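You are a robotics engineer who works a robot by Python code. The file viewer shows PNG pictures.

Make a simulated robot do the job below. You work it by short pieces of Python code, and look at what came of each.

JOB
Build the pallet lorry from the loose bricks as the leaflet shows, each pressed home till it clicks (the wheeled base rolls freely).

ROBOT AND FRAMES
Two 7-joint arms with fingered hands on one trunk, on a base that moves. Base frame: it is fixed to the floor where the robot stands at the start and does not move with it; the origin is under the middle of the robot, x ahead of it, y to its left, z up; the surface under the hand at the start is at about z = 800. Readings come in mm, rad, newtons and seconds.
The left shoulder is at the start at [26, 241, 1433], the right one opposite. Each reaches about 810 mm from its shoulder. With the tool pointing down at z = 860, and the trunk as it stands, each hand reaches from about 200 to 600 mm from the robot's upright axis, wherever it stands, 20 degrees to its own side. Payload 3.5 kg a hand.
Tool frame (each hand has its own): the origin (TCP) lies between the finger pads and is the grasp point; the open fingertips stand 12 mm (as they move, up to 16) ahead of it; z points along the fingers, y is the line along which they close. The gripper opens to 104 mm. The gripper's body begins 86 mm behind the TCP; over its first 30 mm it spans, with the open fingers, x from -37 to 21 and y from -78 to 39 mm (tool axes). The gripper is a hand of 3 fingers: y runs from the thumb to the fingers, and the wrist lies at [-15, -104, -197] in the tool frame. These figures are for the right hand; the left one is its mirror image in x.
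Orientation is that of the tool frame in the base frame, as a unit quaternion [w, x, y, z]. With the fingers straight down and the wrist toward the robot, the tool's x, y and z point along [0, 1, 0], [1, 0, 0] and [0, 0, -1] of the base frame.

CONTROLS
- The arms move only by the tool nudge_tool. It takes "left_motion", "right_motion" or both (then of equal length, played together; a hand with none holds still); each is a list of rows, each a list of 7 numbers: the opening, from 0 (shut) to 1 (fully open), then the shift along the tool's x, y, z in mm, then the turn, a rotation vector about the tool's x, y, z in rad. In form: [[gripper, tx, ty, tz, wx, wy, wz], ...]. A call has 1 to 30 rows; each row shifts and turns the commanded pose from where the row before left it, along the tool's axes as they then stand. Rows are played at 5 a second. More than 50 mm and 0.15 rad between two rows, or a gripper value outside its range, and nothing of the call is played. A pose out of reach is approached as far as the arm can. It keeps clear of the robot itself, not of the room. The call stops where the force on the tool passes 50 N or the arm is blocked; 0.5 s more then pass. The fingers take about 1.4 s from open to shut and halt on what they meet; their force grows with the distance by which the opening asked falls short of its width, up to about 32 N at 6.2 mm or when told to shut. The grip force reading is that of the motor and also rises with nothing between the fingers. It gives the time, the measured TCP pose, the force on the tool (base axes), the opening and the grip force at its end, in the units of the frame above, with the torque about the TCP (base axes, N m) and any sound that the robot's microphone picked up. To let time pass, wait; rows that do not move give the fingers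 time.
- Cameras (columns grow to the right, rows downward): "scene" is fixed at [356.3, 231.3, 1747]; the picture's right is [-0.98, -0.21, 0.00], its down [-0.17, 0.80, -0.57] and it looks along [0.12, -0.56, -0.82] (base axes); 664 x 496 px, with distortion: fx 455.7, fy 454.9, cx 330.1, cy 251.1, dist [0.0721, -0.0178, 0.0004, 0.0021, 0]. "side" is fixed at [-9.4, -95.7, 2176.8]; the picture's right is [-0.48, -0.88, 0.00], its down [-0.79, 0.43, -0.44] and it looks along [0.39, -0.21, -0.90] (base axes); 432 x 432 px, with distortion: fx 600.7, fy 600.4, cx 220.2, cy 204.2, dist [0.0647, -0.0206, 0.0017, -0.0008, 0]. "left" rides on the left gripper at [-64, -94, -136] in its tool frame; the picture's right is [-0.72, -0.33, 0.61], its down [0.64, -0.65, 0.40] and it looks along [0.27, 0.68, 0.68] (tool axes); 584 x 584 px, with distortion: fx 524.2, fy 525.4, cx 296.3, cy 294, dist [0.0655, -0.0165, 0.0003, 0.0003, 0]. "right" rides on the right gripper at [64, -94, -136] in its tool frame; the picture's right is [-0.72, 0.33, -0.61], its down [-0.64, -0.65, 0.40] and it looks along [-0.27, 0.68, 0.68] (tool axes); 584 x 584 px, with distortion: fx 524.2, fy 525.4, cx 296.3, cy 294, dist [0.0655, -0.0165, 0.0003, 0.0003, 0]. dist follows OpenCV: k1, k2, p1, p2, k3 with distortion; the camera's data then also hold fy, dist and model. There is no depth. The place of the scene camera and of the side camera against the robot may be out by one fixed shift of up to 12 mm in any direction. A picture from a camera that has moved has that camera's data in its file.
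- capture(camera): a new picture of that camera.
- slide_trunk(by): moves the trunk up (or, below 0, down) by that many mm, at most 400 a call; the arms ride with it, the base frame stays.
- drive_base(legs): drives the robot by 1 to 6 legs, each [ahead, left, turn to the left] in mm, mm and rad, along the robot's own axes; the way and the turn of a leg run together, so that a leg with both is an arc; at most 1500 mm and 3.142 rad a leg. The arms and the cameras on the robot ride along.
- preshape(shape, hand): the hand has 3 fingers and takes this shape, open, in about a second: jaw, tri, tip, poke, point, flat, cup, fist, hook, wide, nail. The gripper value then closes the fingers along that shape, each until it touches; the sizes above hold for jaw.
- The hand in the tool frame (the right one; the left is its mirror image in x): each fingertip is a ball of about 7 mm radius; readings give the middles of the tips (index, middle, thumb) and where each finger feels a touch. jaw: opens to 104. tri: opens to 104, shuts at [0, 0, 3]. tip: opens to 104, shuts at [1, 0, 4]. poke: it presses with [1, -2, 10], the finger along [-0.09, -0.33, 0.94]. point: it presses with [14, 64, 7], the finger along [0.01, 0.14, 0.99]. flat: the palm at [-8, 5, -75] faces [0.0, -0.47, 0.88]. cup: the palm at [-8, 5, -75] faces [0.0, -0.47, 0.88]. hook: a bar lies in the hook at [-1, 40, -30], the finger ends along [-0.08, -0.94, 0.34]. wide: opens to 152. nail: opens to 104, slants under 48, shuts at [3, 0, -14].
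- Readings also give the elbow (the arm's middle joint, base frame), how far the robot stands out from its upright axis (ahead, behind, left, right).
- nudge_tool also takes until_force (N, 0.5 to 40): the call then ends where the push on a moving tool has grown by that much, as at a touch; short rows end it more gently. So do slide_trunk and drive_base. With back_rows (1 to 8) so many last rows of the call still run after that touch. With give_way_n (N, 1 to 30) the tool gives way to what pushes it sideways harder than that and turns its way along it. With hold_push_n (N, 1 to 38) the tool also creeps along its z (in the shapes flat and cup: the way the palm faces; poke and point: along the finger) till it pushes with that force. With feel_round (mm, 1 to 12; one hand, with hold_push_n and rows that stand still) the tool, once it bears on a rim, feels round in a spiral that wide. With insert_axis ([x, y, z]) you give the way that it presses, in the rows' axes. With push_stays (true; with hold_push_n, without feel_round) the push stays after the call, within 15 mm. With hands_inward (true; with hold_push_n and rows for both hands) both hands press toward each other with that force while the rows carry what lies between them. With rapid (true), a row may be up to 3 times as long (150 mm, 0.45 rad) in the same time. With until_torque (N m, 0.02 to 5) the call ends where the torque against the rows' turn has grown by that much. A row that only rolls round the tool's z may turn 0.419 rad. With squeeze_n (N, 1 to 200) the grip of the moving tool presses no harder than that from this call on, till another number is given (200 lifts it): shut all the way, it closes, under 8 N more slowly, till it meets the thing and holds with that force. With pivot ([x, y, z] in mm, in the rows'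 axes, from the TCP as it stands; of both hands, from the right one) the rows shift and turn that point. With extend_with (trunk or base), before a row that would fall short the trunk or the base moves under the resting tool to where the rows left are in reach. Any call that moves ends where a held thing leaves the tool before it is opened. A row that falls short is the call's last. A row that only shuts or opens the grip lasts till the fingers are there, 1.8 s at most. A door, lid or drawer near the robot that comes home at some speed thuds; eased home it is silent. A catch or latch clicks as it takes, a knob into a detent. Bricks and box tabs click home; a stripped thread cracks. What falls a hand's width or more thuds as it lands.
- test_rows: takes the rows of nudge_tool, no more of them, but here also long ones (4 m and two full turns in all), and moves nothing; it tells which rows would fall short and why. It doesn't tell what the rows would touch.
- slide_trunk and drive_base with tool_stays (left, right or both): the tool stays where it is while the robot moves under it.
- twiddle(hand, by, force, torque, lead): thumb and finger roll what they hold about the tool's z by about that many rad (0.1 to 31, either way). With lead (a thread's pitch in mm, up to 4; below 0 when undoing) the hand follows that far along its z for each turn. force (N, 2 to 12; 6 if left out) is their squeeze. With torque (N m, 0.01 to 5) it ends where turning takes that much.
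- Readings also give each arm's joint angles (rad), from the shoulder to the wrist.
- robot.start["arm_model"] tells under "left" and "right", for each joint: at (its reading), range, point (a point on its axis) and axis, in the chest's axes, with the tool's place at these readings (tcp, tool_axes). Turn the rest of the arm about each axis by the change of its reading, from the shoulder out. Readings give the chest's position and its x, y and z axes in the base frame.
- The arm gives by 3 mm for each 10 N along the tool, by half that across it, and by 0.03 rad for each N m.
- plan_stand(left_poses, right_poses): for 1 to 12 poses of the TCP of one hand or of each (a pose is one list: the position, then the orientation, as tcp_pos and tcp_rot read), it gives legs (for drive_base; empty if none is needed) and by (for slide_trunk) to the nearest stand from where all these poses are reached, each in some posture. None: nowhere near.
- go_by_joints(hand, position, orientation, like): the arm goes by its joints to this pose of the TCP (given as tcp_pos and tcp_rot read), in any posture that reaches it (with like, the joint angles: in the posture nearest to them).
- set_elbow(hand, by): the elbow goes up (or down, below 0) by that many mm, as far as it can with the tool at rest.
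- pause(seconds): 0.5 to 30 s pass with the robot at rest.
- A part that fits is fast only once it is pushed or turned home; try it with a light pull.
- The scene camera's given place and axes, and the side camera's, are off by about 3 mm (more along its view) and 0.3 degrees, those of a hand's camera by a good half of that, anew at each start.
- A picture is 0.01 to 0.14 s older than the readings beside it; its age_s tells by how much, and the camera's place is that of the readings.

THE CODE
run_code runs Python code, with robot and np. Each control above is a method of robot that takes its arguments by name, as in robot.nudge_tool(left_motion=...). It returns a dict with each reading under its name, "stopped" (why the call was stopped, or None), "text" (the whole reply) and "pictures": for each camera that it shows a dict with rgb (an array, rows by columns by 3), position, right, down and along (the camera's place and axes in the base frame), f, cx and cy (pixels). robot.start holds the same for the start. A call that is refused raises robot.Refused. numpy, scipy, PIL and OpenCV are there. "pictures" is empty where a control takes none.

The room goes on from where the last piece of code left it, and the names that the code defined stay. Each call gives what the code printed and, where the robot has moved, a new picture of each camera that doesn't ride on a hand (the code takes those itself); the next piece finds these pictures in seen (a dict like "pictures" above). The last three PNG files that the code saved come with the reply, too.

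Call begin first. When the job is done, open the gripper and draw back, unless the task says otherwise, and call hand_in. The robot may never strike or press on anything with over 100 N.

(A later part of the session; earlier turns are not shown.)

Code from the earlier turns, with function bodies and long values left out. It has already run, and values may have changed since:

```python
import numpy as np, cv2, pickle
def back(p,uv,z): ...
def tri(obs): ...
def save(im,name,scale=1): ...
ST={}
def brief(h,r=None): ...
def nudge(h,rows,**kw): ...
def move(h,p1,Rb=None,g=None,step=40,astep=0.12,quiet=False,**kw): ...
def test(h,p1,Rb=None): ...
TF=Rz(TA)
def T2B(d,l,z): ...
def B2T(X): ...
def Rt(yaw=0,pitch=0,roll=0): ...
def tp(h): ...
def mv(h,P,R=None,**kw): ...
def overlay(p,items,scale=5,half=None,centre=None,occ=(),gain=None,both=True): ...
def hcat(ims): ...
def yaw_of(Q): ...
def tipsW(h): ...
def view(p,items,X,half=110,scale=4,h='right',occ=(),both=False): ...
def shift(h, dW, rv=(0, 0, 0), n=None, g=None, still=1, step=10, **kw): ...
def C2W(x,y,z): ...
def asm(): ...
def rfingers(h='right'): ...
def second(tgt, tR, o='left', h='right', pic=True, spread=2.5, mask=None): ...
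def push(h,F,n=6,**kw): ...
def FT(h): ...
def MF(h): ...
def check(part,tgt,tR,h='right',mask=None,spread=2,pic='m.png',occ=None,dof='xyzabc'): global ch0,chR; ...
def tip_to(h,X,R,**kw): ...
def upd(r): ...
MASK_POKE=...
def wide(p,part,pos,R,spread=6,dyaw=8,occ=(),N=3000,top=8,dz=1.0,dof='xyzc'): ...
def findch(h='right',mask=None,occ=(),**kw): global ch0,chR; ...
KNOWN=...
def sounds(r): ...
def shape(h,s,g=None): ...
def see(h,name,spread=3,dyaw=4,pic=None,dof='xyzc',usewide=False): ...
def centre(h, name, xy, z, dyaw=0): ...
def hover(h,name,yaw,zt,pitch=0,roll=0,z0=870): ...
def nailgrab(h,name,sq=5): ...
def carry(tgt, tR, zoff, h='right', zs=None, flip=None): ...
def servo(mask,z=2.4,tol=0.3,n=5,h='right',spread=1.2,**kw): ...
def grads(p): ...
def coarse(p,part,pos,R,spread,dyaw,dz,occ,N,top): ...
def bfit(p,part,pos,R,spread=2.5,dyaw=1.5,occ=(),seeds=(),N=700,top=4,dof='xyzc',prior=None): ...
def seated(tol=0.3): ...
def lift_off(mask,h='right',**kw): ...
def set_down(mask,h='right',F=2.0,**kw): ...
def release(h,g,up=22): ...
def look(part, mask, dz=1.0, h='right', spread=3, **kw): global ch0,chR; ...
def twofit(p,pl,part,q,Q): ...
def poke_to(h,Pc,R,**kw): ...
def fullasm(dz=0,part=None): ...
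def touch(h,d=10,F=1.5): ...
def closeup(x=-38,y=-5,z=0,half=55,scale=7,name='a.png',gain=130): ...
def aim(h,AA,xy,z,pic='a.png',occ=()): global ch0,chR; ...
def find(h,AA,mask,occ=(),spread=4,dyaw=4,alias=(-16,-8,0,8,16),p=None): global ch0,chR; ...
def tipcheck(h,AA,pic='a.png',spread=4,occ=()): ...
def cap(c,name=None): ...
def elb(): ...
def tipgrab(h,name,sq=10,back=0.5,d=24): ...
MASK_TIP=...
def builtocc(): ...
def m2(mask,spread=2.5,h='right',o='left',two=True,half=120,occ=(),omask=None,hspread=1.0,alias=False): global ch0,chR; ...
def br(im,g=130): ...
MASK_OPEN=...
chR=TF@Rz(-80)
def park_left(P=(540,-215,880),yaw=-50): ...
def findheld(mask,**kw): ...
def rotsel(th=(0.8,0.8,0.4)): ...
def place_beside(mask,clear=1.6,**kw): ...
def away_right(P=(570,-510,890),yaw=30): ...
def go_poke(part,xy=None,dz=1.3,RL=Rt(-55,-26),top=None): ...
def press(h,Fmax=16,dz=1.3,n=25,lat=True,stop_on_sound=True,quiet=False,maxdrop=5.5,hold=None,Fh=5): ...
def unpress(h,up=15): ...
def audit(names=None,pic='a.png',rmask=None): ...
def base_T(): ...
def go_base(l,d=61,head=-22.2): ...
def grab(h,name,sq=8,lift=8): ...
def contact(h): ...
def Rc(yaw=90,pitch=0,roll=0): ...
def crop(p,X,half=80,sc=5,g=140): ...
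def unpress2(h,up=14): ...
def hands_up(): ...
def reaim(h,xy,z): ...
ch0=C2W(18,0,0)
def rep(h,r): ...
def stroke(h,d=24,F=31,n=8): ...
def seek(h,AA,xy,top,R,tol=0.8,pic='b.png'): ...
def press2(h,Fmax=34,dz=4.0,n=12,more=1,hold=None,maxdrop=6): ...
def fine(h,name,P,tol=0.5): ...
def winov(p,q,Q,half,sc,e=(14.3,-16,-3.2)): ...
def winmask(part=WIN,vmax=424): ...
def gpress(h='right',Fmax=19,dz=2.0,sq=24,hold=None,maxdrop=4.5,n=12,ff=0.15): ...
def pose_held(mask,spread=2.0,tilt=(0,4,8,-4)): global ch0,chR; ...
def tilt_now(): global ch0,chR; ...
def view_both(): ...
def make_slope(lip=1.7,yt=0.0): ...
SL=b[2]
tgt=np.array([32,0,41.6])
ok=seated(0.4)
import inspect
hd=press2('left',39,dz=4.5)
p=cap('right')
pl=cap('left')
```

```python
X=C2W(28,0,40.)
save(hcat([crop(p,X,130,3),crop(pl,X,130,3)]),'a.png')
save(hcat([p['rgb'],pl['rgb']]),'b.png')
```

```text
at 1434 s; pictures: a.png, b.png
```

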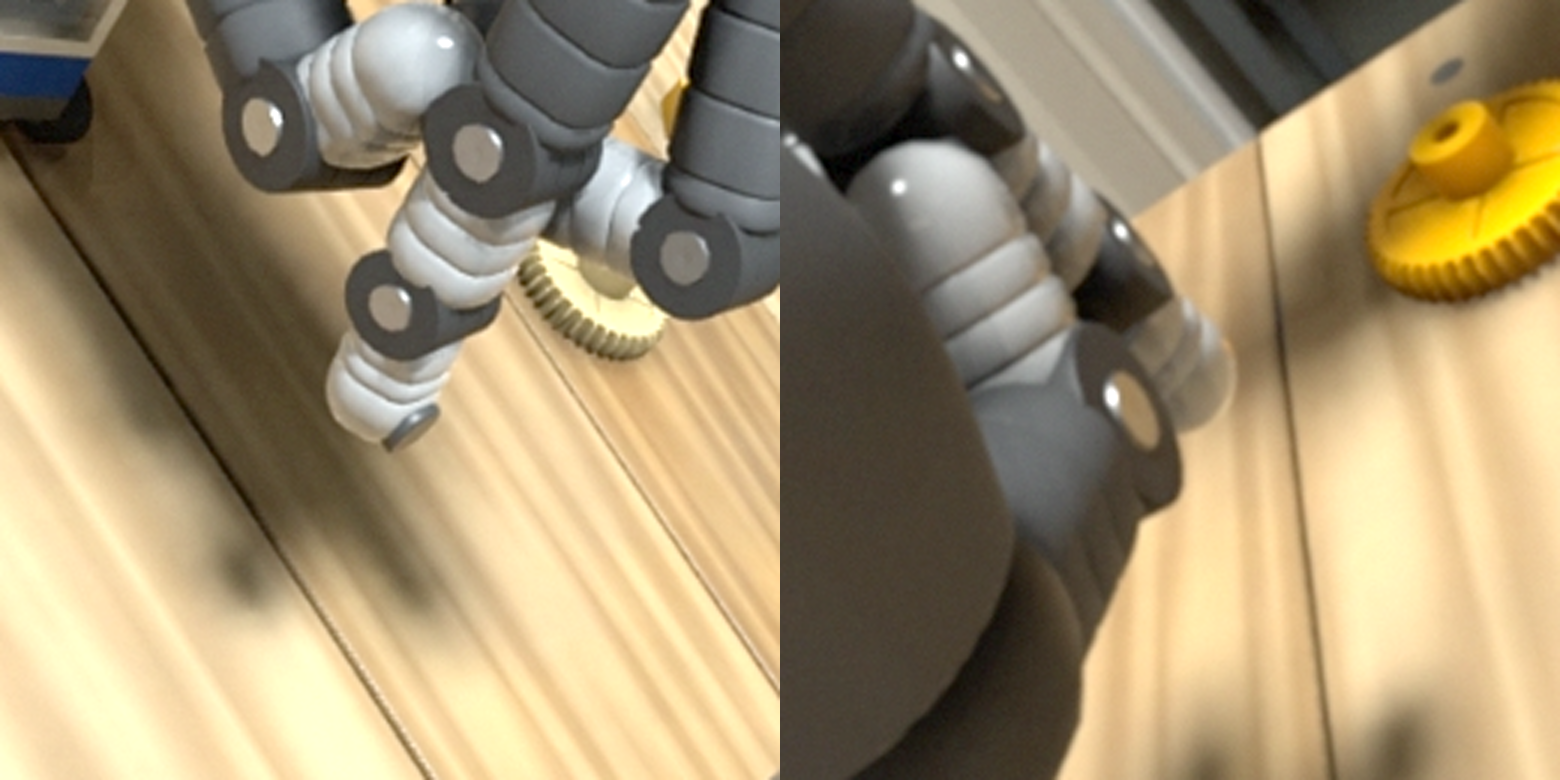

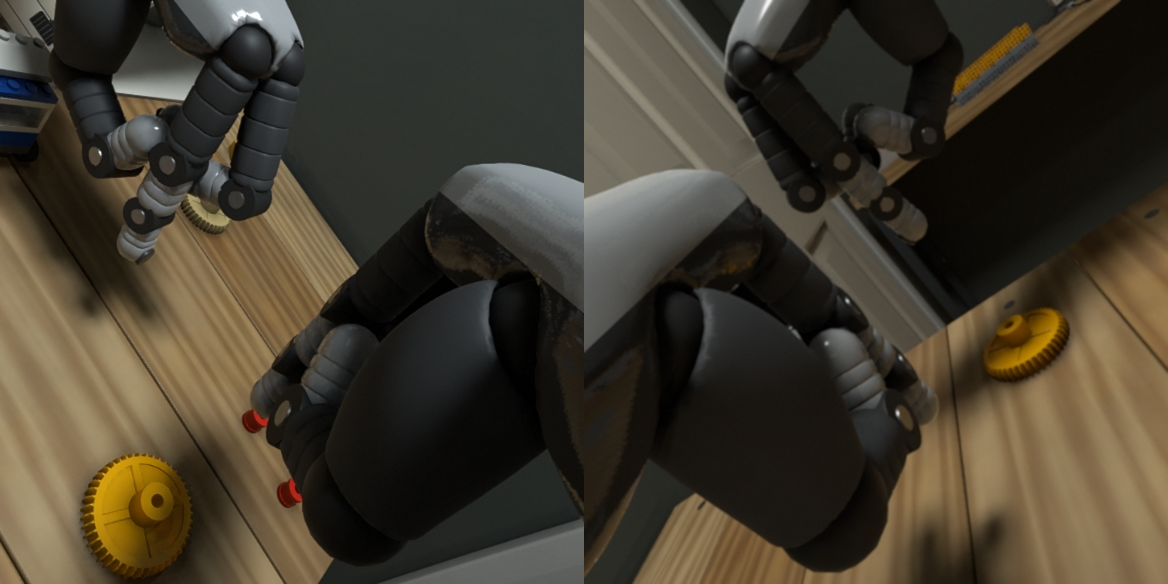

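```python
print(MF('left'),tp('left'),tp('right'))
r=shift('left',[0,0,70],step=10,still=1); print(MF('left'),sounds(r),tp('left'))
p=cap('right'); s=cap('side'); sc=cap('scene')
X=C2W(-80,0,20.)
save(hcat([crop(s,X,70,6),crop(sc,X,70,6)]),'a.png')
save(p['rgb'],'b.png')
```

```text
[-0.38 -0.22 -0.1 ] [ 593.03 -394.26  859.7 ] [ 570.2  -475.94  890.2 ]
[ 0.5   0.63 -0.6 ] [] [ 592.61 -393.78  928.9 ]
at 1436 s; pictures: scene, side, a.png, b.png
```

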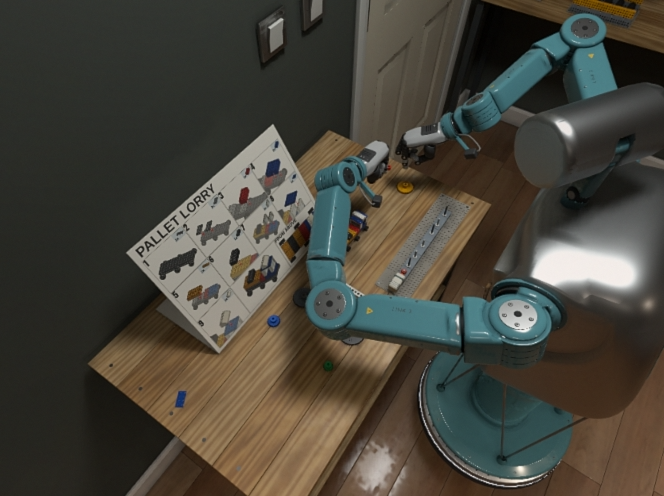

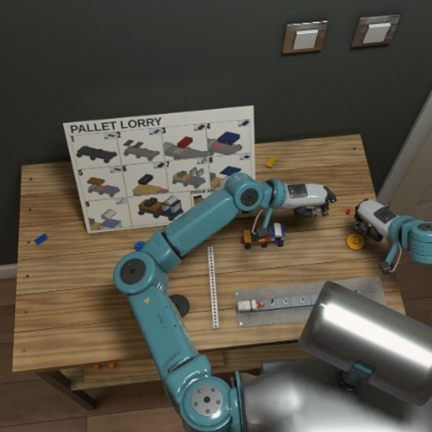

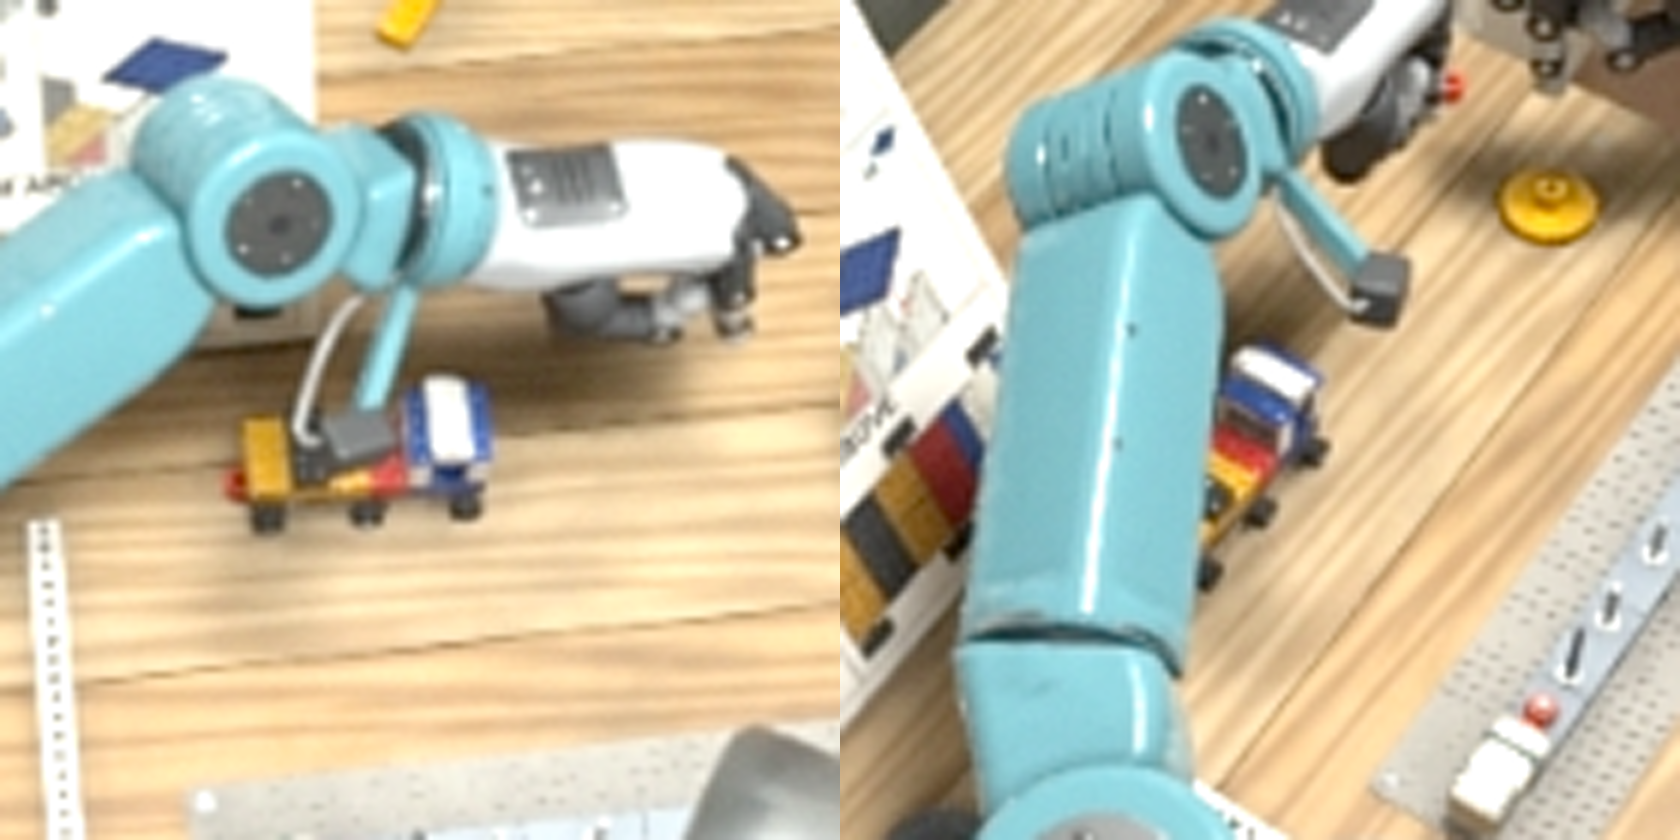

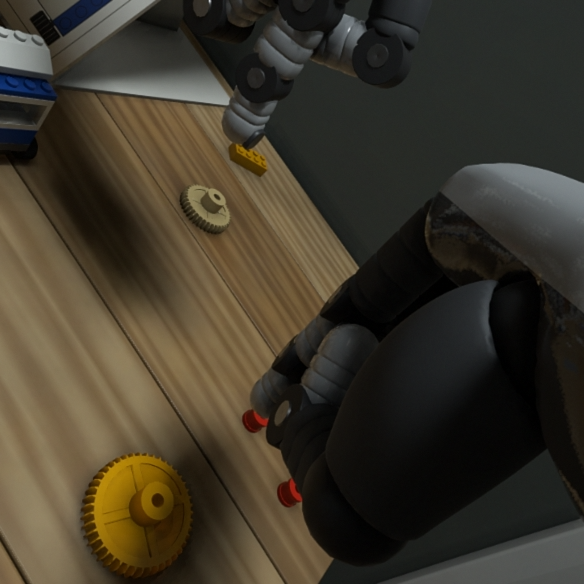

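```python
mv('left',(560,-300,960),Rt(-60,-22),quiet=True)
mv('left',(550,-170,915),Rt(-55,-25),quiet=True)
mv('right',(578,-385,895),Rt(50,-22),quiet=True)
p=cap('right'); pl=cap('left'); s=cap('side')
save(hcat([br(p['rgb'],130),br(pl['rgb'],130)]),'a.png',1.4)
save(crop(s,T2B(590,-290,810),70,6),'b.png')
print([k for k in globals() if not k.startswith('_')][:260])
```

```text
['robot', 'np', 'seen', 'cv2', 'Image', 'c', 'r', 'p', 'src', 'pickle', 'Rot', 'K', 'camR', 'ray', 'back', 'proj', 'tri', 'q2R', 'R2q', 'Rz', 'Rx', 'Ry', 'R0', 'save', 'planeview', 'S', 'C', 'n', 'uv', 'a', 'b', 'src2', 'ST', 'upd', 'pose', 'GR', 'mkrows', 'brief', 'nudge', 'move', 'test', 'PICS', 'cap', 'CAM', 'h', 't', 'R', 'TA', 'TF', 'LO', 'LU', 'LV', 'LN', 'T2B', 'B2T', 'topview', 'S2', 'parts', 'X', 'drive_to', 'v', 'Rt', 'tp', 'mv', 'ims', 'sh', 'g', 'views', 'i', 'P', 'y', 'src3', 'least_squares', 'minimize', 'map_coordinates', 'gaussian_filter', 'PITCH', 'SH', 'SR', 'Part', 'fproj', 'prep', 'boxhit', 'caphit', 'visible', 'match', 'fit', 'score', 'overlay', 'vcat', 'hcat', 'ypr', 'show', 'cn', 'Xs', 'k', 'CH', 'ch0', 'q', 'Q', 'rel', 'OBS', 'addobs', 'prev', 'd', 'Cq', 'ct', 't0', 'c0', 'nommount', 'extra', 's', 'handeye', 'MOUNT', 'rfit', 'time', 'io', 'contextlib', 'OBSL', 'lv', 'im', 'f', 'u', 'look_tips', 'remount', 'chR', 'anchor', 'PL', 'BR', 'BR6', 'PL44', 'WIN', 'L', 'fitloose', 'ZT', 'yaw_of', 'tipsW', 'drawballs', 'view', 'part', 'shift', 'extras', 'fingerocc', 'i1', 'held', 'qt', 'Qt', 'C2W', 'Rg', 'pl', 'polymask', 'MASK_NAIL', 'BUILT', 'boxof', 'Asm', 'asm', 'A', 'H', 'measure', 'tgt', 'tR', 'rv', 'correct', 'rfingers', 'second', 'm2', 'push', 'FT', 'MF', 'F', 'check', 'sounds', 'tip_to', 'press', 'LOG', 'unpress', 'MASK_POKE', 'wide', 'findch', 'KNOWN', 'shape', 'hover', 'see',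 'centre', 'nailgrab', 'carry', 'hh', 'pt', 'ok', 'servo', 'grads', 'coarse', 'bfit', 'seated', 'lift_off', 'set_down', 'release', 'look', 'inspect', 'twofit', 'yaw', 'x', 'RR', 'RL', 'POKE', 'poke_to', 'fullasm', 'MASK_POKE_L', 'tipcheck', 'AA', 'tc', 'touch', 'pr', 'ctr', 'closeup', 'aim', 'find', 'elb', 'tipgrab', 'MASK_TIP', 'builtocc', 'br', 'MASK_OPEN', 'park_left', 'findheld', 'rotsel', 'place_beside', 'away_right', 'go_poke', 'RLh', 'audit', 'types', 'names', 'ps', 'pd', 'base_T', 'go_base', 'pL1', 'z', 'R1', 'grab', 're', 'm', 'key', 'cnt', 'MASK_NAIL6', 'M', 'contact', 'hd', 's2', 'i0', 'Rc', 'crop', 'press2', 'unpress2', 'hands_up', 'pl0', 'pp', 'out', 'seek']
at 1440 s; pictures: scene, side, a.png, b.png
```

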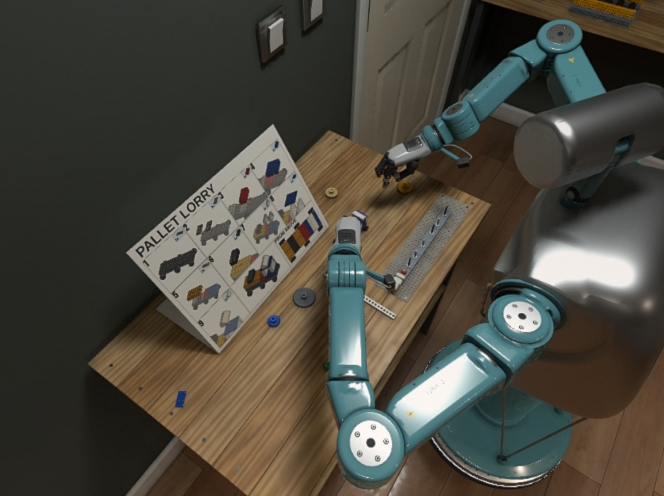

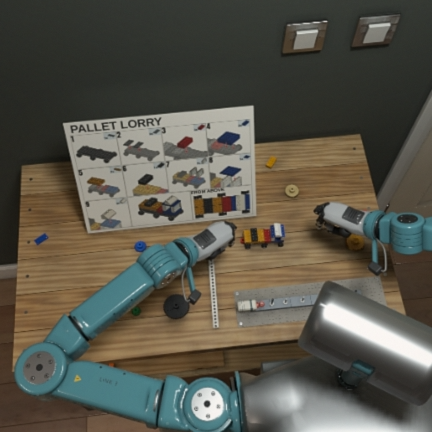

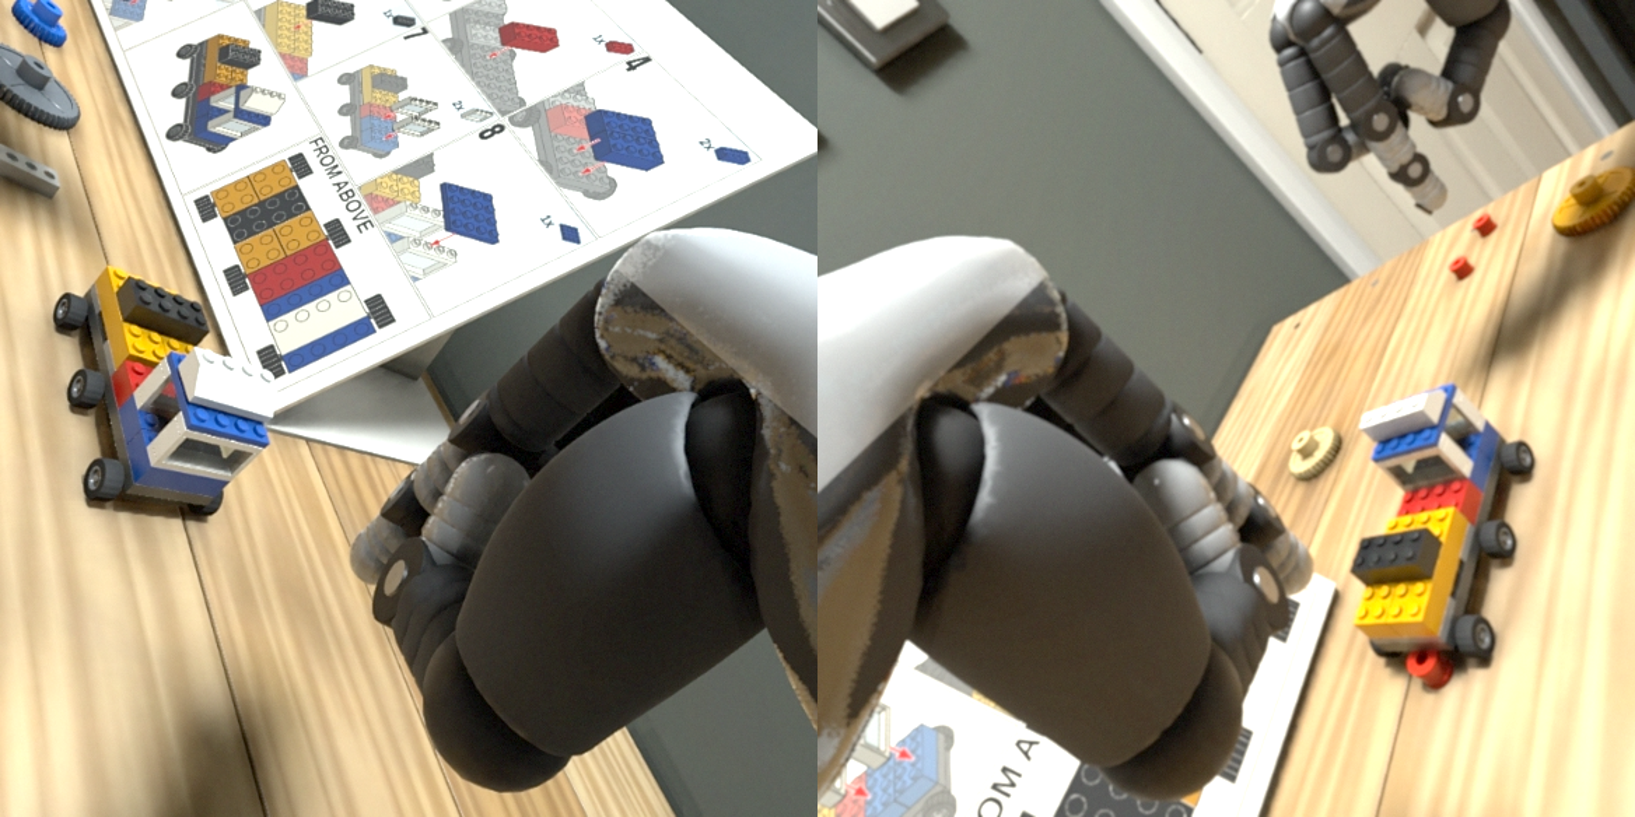

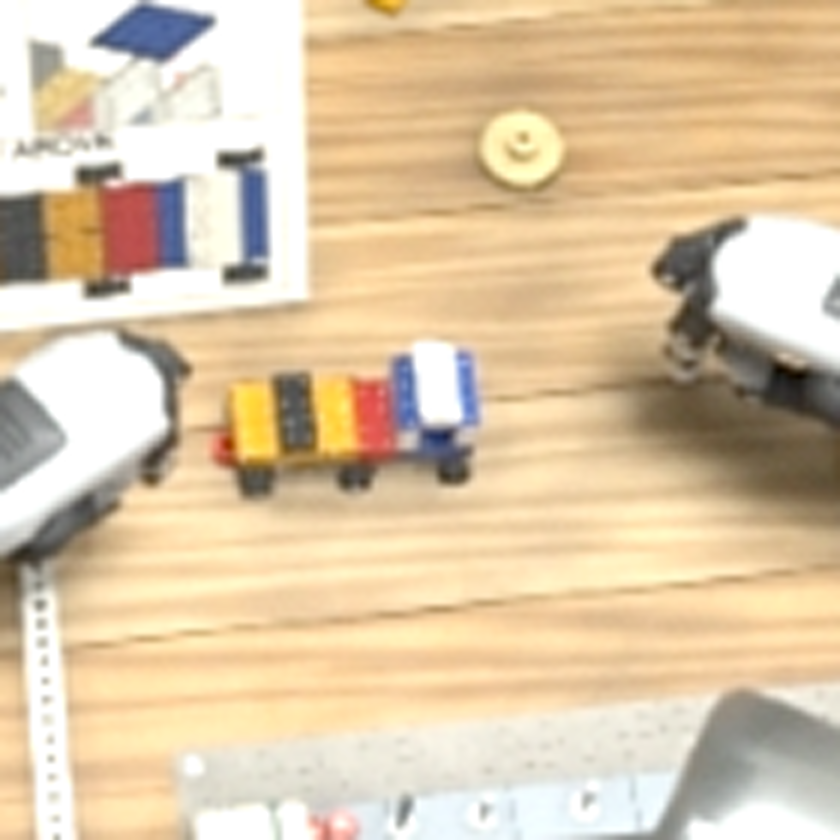

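```python
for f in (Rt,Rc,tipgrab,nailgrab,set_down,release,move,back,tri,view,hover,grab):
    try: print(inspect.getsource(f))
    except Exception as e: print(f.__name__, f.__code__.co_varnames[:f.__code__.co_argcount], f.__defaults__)
ch_old=ch0.copy()
ch0=T2B(595,-272,816.4)
AA=fullasm(1.2,SL)
p,c,Cq=find('right',AA,MASK_POKE,spread=6,dyaw=5,alias=(-24,-16,-8,0,8,16,24),p=p)
print(B2T(ch0),yaw_of(chR))
save(overlay(p,[(AA,c,Cq)],scale=3,half=120,gain=130),'a.png')
print(KNOWN)
```

```text
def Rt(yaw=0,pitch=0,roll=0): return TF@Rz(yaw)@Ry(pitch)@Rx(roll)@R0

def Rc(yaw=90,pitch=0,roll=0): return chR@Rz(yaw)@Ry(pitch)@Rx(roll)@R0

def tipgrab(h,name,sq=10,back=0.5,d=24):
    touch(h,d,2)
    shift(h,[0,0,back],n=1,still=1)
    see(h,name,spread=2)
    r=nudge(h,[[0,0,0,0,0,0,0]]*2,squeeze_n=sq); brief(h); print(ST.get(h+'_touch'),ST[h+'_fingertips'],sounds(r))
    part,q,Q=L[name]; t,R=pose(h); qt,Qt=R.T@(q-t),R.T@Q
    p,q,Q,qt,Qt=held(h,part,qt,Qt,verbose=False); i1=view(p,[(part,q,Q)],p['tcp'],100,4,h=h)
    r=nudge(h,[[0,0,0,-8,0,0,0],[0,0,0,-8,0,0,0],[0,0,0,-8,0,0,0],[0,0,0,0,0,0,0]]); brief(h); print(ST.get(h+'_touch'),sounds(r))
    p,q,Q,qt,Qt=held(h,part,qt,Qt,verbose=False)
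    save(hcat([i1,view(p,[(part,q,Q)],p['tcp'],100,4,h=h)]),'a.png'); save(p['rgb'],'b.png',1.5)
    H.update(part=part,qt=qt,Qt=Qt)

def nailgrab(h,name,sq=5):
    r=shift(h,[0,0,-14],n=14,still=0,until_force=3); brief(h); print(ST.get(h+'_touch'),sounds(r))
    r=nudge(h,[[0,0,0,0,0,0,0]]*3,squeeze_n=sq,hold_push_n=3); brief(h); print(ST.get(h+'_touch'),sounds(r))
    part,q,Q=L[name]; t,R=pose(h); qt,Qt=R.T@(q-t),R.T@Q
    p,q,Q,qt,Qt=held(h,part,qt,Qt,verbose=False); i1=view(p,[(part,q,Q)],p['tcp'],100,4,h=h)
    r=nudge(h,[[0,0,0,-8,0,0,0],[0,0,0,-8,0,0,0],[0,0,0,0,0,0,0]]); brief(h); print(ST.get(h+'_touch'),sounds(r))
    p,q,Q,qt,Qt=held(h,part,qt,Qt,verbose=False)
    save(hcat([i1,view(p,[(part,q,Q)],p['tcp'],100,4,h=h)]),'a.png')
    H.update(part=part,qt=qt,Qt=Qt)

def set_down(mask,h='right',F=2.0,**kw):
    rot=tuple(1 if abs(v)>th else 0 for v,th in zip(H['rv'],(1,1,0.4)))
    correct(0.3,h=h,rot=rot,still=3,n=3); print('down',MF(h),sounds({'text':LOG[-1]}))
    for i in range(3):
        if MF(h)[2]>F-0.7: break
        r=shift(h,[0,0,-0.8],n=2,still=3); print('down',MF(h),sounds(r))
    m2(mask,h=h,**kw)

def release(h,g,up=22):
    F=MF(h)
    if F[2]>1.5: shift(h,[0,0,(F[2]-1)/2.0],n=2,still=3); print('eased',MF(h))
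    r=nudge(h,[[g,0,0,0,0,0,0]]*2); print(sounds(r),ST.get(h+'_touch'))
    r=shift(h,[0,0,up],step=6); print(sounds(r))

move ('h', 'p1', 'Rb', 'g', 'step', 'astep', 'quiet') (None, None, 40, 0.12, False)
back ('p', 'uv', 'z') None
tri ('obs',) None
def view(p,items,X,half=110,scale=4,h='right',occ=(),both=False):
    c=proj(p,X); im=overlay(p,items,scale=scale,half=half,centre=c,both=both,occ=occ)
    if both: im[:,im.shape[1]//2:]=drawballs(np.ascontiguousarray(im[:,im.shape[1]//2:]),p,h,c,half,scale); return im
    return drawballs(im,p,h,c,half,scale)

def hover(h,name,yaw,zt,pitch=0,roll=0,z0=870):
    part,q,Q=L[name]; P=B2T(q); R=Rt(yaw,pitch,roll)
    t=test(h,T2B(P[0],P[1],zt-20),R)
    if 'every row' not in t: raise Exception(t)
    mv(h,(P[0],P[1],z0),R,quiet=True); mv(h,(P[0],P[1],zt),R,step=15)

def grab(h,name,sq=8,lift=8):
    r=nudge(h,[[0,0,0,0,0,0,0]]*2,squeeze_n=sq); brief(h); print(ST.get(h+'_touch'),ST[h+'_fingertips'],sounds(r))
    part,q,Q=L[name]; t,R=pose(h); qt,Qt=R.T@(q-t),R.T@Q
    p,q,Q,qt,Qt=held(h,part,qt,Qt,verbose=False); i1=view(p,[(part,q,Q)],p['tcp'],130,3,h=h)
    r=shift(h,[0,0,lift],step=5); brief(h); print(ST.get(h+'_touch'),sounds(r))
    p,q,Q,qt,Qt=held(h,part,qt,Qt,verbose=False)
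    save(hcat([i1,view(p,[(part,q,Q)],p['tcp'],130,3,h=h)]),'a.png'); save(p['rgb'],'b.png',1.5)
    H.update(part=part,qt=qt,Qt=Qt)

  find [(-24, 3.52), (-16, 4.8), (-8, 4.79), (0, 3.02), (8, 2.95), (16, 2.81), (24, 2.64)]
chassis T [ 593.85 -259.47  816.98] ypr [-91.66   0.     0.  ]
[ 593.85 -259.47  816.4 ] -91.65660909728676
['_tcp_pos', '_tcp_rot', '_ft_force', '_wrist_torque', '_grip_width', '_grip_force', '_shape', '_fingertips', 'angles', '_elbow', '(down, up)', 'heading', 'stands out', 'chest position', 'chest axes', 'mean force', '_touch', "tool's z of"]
at 1440 s; pictures: a.png
```

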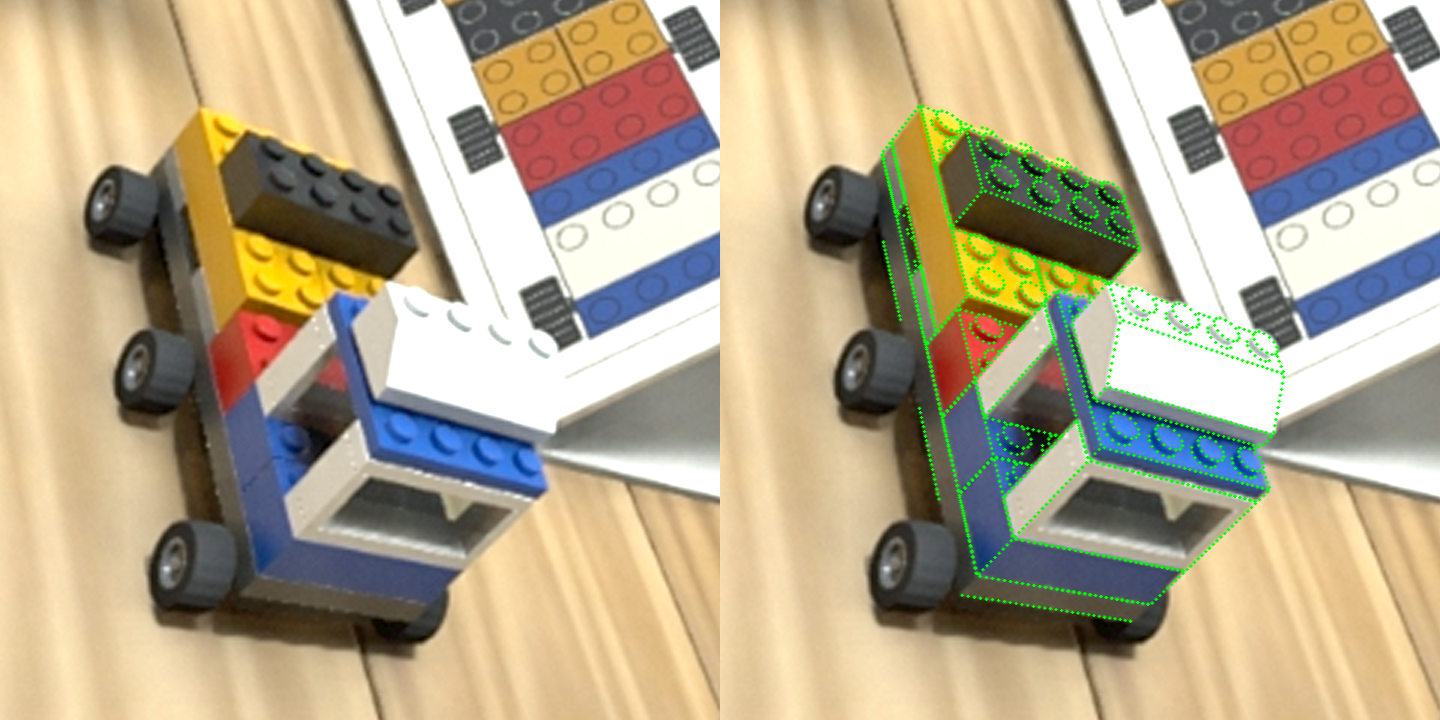

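```python
RG=Rc(90,0,47)
print(TF.T@RG)
for P in [(24,0,6),(24+110,0,6),(60,0,70)]:
    print(test('right',C2W(*P),RG))
shape('right','tip',0.56)
print(ST['right_fingertips'],ST['right_grip_width'])
move('right',C2W(70,0,75),RG,quiet=True); elb()
p,c,Cq=find('right',AA,MASK_OPEN,spread=5,dyaw=3,alias=(-8,0,8))
pl=cap('left')
save(hcat([view(p,[(AA,c,Cq)],(c+p['tcp'])/2,200,2),cv2.resize(br(pl['rgb'],130),(800,800))]),'a.png')
```

```text
[[ 0.02  1.    0.02]
 [ 0.68 -0.03  0.73]
 [ 0.73  0.   -0.68]]
every row is in reach
right fingertips at the last pose, as now bent (base frame): [[445.0, -483.0, 822.0], [424.0, -523.0, 848.0], [430.0, -509.0, 855.0]]
every row is in reach
right fingertips at the last pose, as now bent (base frame): [[400.0, -584.0, 822.0], [379.0, -623.0, 848.0], [385.0, -610.0, 855.0]]
every row is in reach
right fingertips at the last pose, as now bent (base frame): [[430.0, -516.0, 886.0], [409.0, -555.0, 912.0], [415.0, -542.0, 919.0]]
[[-0.1, 36.5, 4.2], [-8.6, -2.4, -46.9], [0.2, -37.0, 2.8]] 57.8
elbows [ 279.83  200.39 1044.4 ] [ 417.27 -750.69 1036.  ]
  find [(-8, 3.37), (0, 4.91), (8, 3.98)]
chassis T [ 596.41 -258.95  815.62] ypr [-91.67   0.     0.  ]
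at 1445 s; pictures: scene, side, a.png
```

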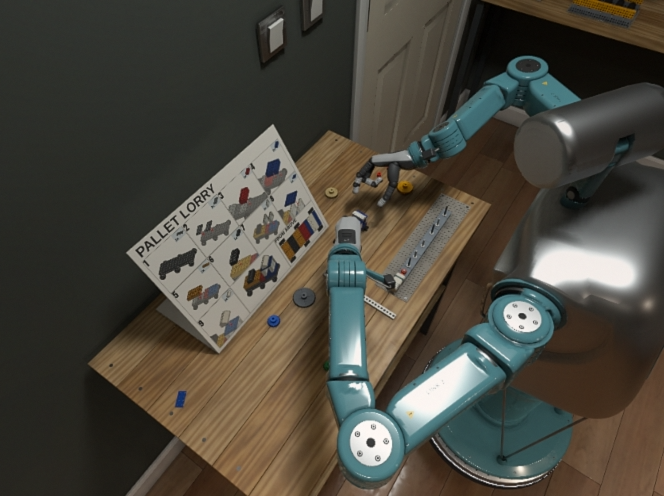

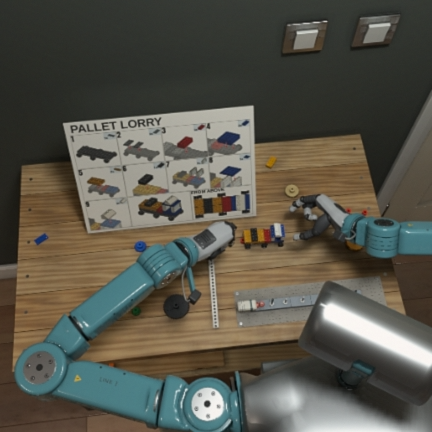

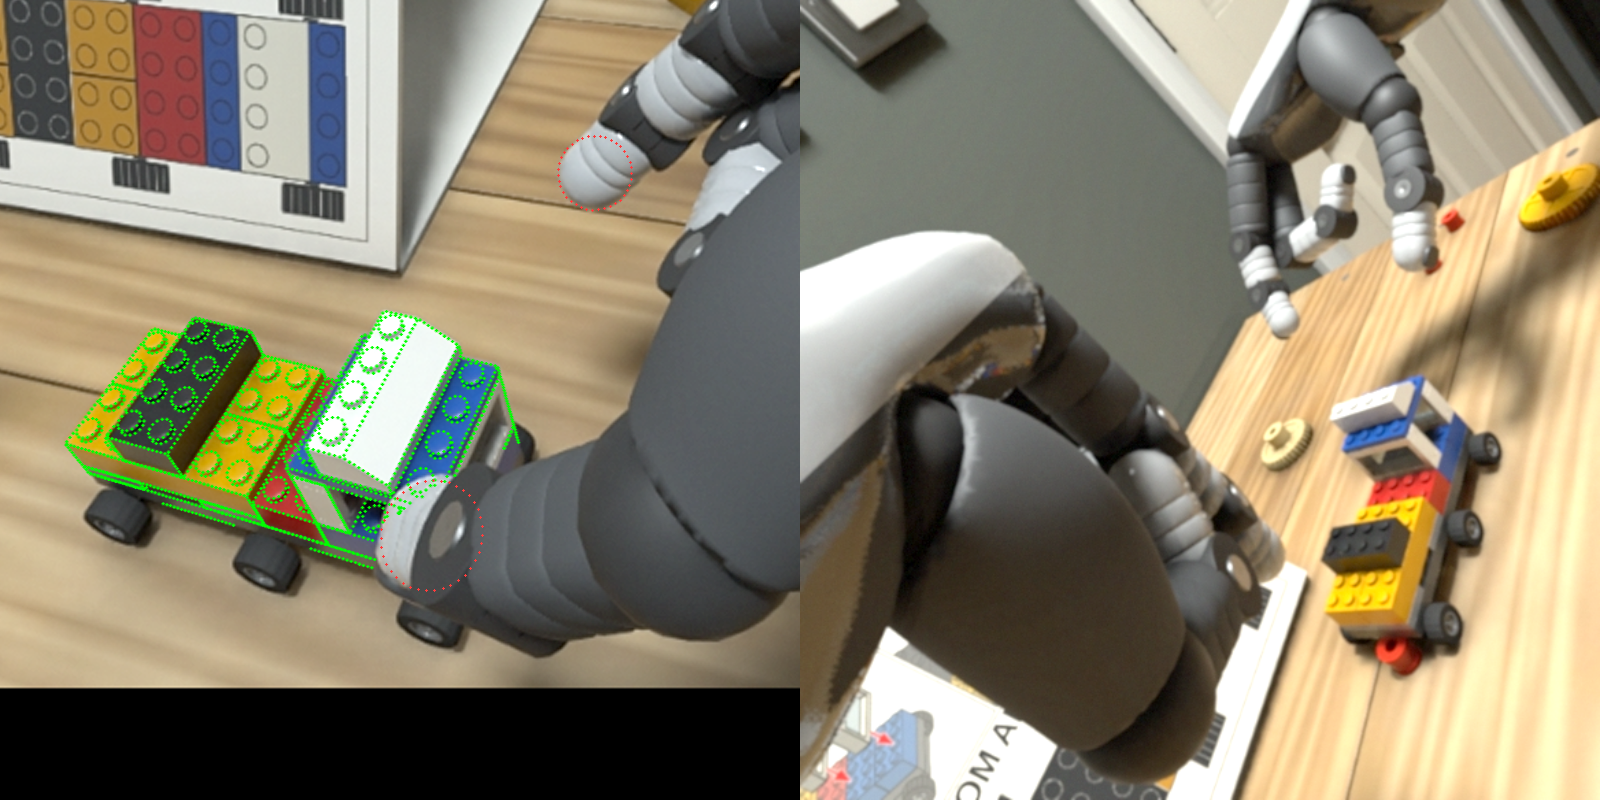

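```python
RG=Rc(90,0,47)
def ballsC(h='right'):
    T=np.array(tipsW(h)); return (T-ch0)@chR
nudge('right',[[0.47,0,0,0,0,0,0]]*2)
move('right',C2W(58,0,28)-RG@np.array([0,0,3.5]),RG,step=12,quiet=True)
p,c,Cq=find('right',AA,MASK_OPEN,spread=3,dyaw=2,alias=(-8,0,8)); print(ballsC(), c[2]-ch0[2])
RG=Rc(90,0,47)
move('right',C2W(43.5,0,11)-RG@np.array([0,0,3.5]),RG,step=5,quiet=True,until_force=4); print(MF('right'),ST.get('right_touch'))
p,c,Cq=find('right',AA,MASK_OPEN,spread=2,dyaw=2,alias=(0,)); print(ballsC(), c[2]-ch0[2])
pl=cap('left')
save(hcat([view(p,[(AA,c,Cq)],C2W(20,0,20),160,3),crop(pl,C2W(20,0,15),120,4)]),'a.png')
```

```text
find [(-8, 3.33), (0, 4.74), (8, 3.22)]
chassis T [ 596.7  -260.71  816.47] ypr [-91.85   0.     0.  ]
[[ 56.99  31.02  26.89]
 [100.6   -3.93  55.43]
 [ 57.93 -32.88  28.09]] 0.06857528981720407
[-0.17  0.15 -0.9 ] None
  find [(0, 4.76)]
chassis T [ 595.71 -260.35  817.09] ypr [-91.73   0.     0.  ]
[[ 42.72  32.22  11.52]
 [ 86.35  -2.74  40.02]
 [ 43.7  -31.69  12.66]] 0.6939670042185071
at 1448 s; pictures: scene, side, a.png
```

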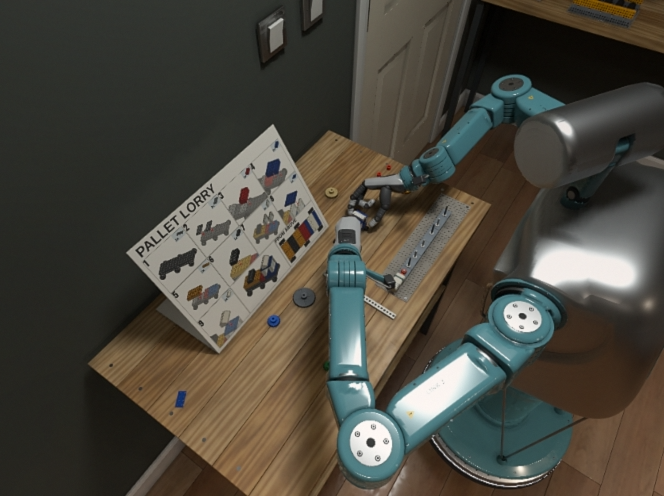

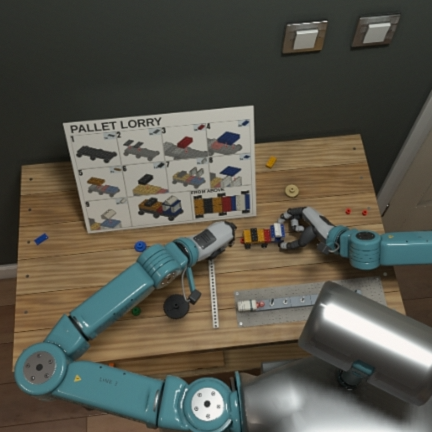

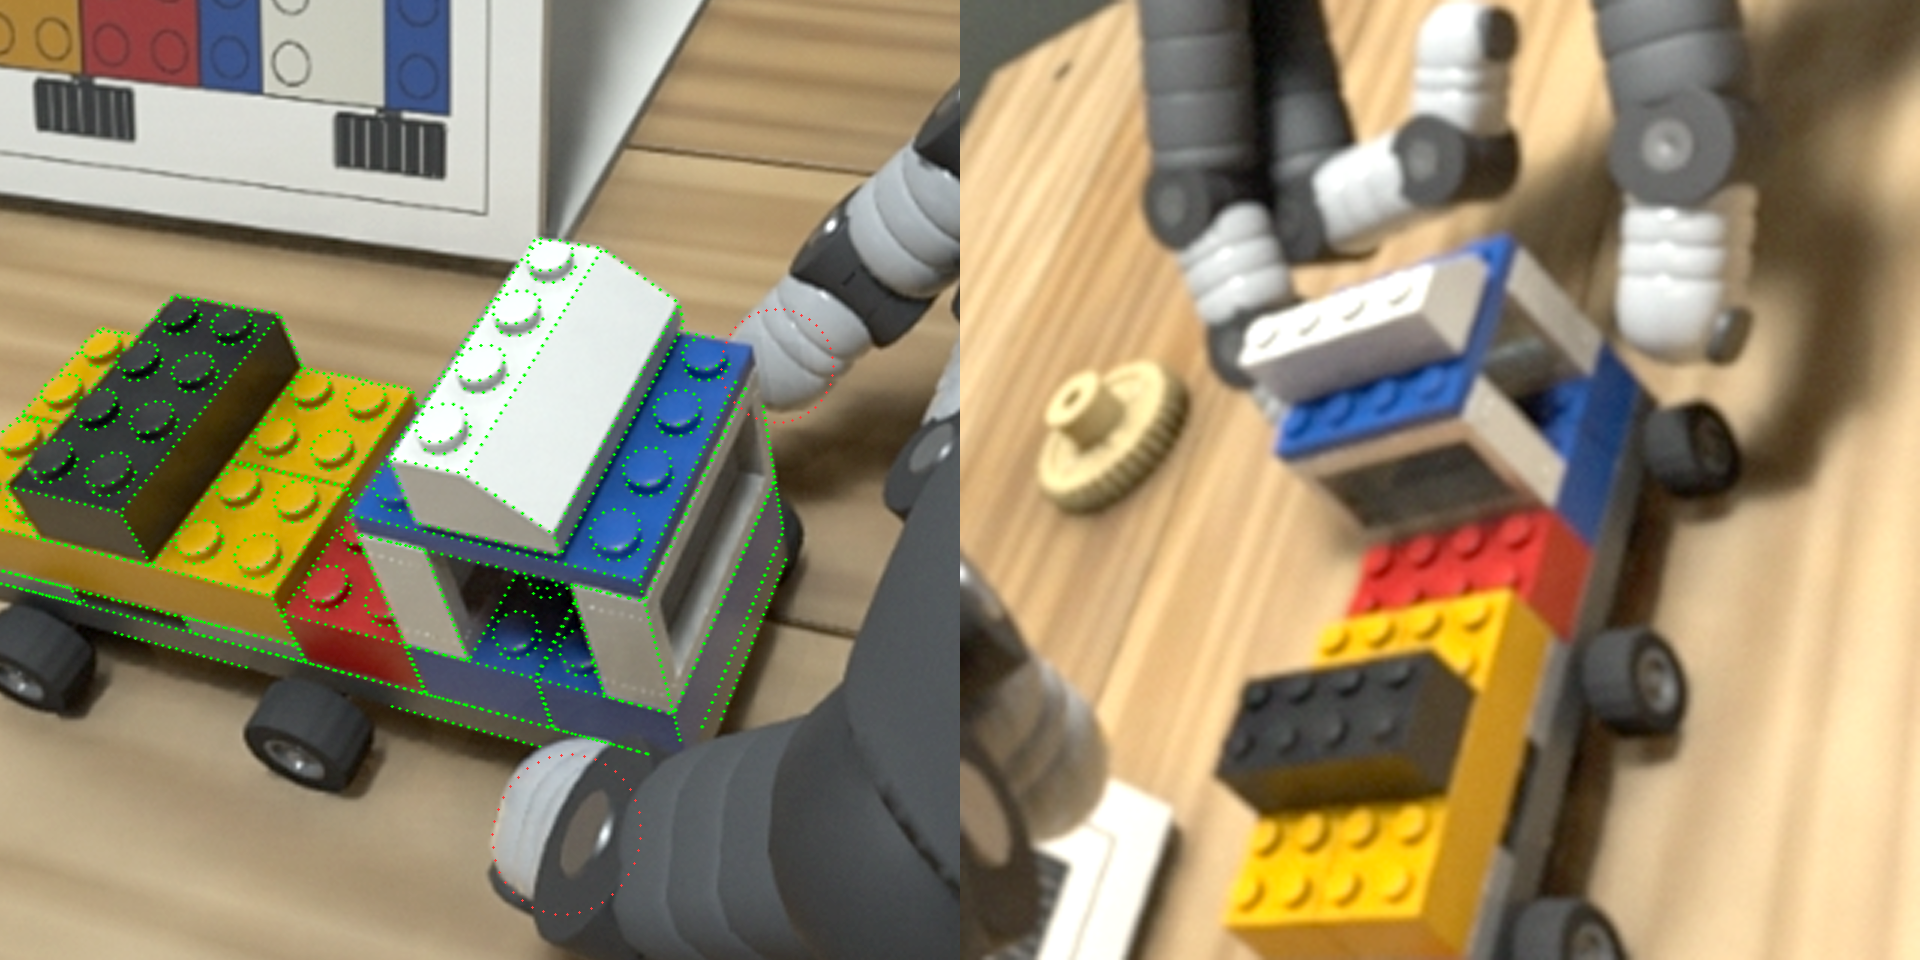

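```python
shift('right',chR@np.array([-0.5,0,-1.5]),n=2,still=2)
r=nudge('right',[[0,0,0,0,0,0,0]]*3,squeeze_n=8); brief('right'); print(sounds(r),ST.get('right_touch'),ballsC(),chR.T@TF@MF('right'))
p,c,Cq=find('right',AA,MASK_TIP,spread=2,dyaw=2,alias=(0,))
i1=view(p,[(AA,c,Cq)],C2W(20,0,20),160,2.5) if False else crop(p,C2W(20,0,20),160,3)
pl=cap('left')
save(hcat([i1,crop(pl,C2W(0,0,15),120,4)]),'a.png')
```

```text
right t 1451.2 pos [ 434.6 -508.5  828.6] F [-0.1, -0.1, 0.6] T [0.01, 0.0, -0.02] w 27.9 gf 7.9 stop None
[] [[0.1, 14.9, 4.0], None, [0.1, -17.1, 2.7]] [[ 43.23  19.81   9.34]
 [ 91.37  -2.76  41.68]
 [ 43.94 -21.99   9.79]] [-0.02 -0.05  0.  ]
  find [(0, 4.83)]
chassis T [ 595.17 -260.73  815.87] ypr [-91.85   0.     0.  ]
at 1451 s; pictures: scene, side, a.png
```

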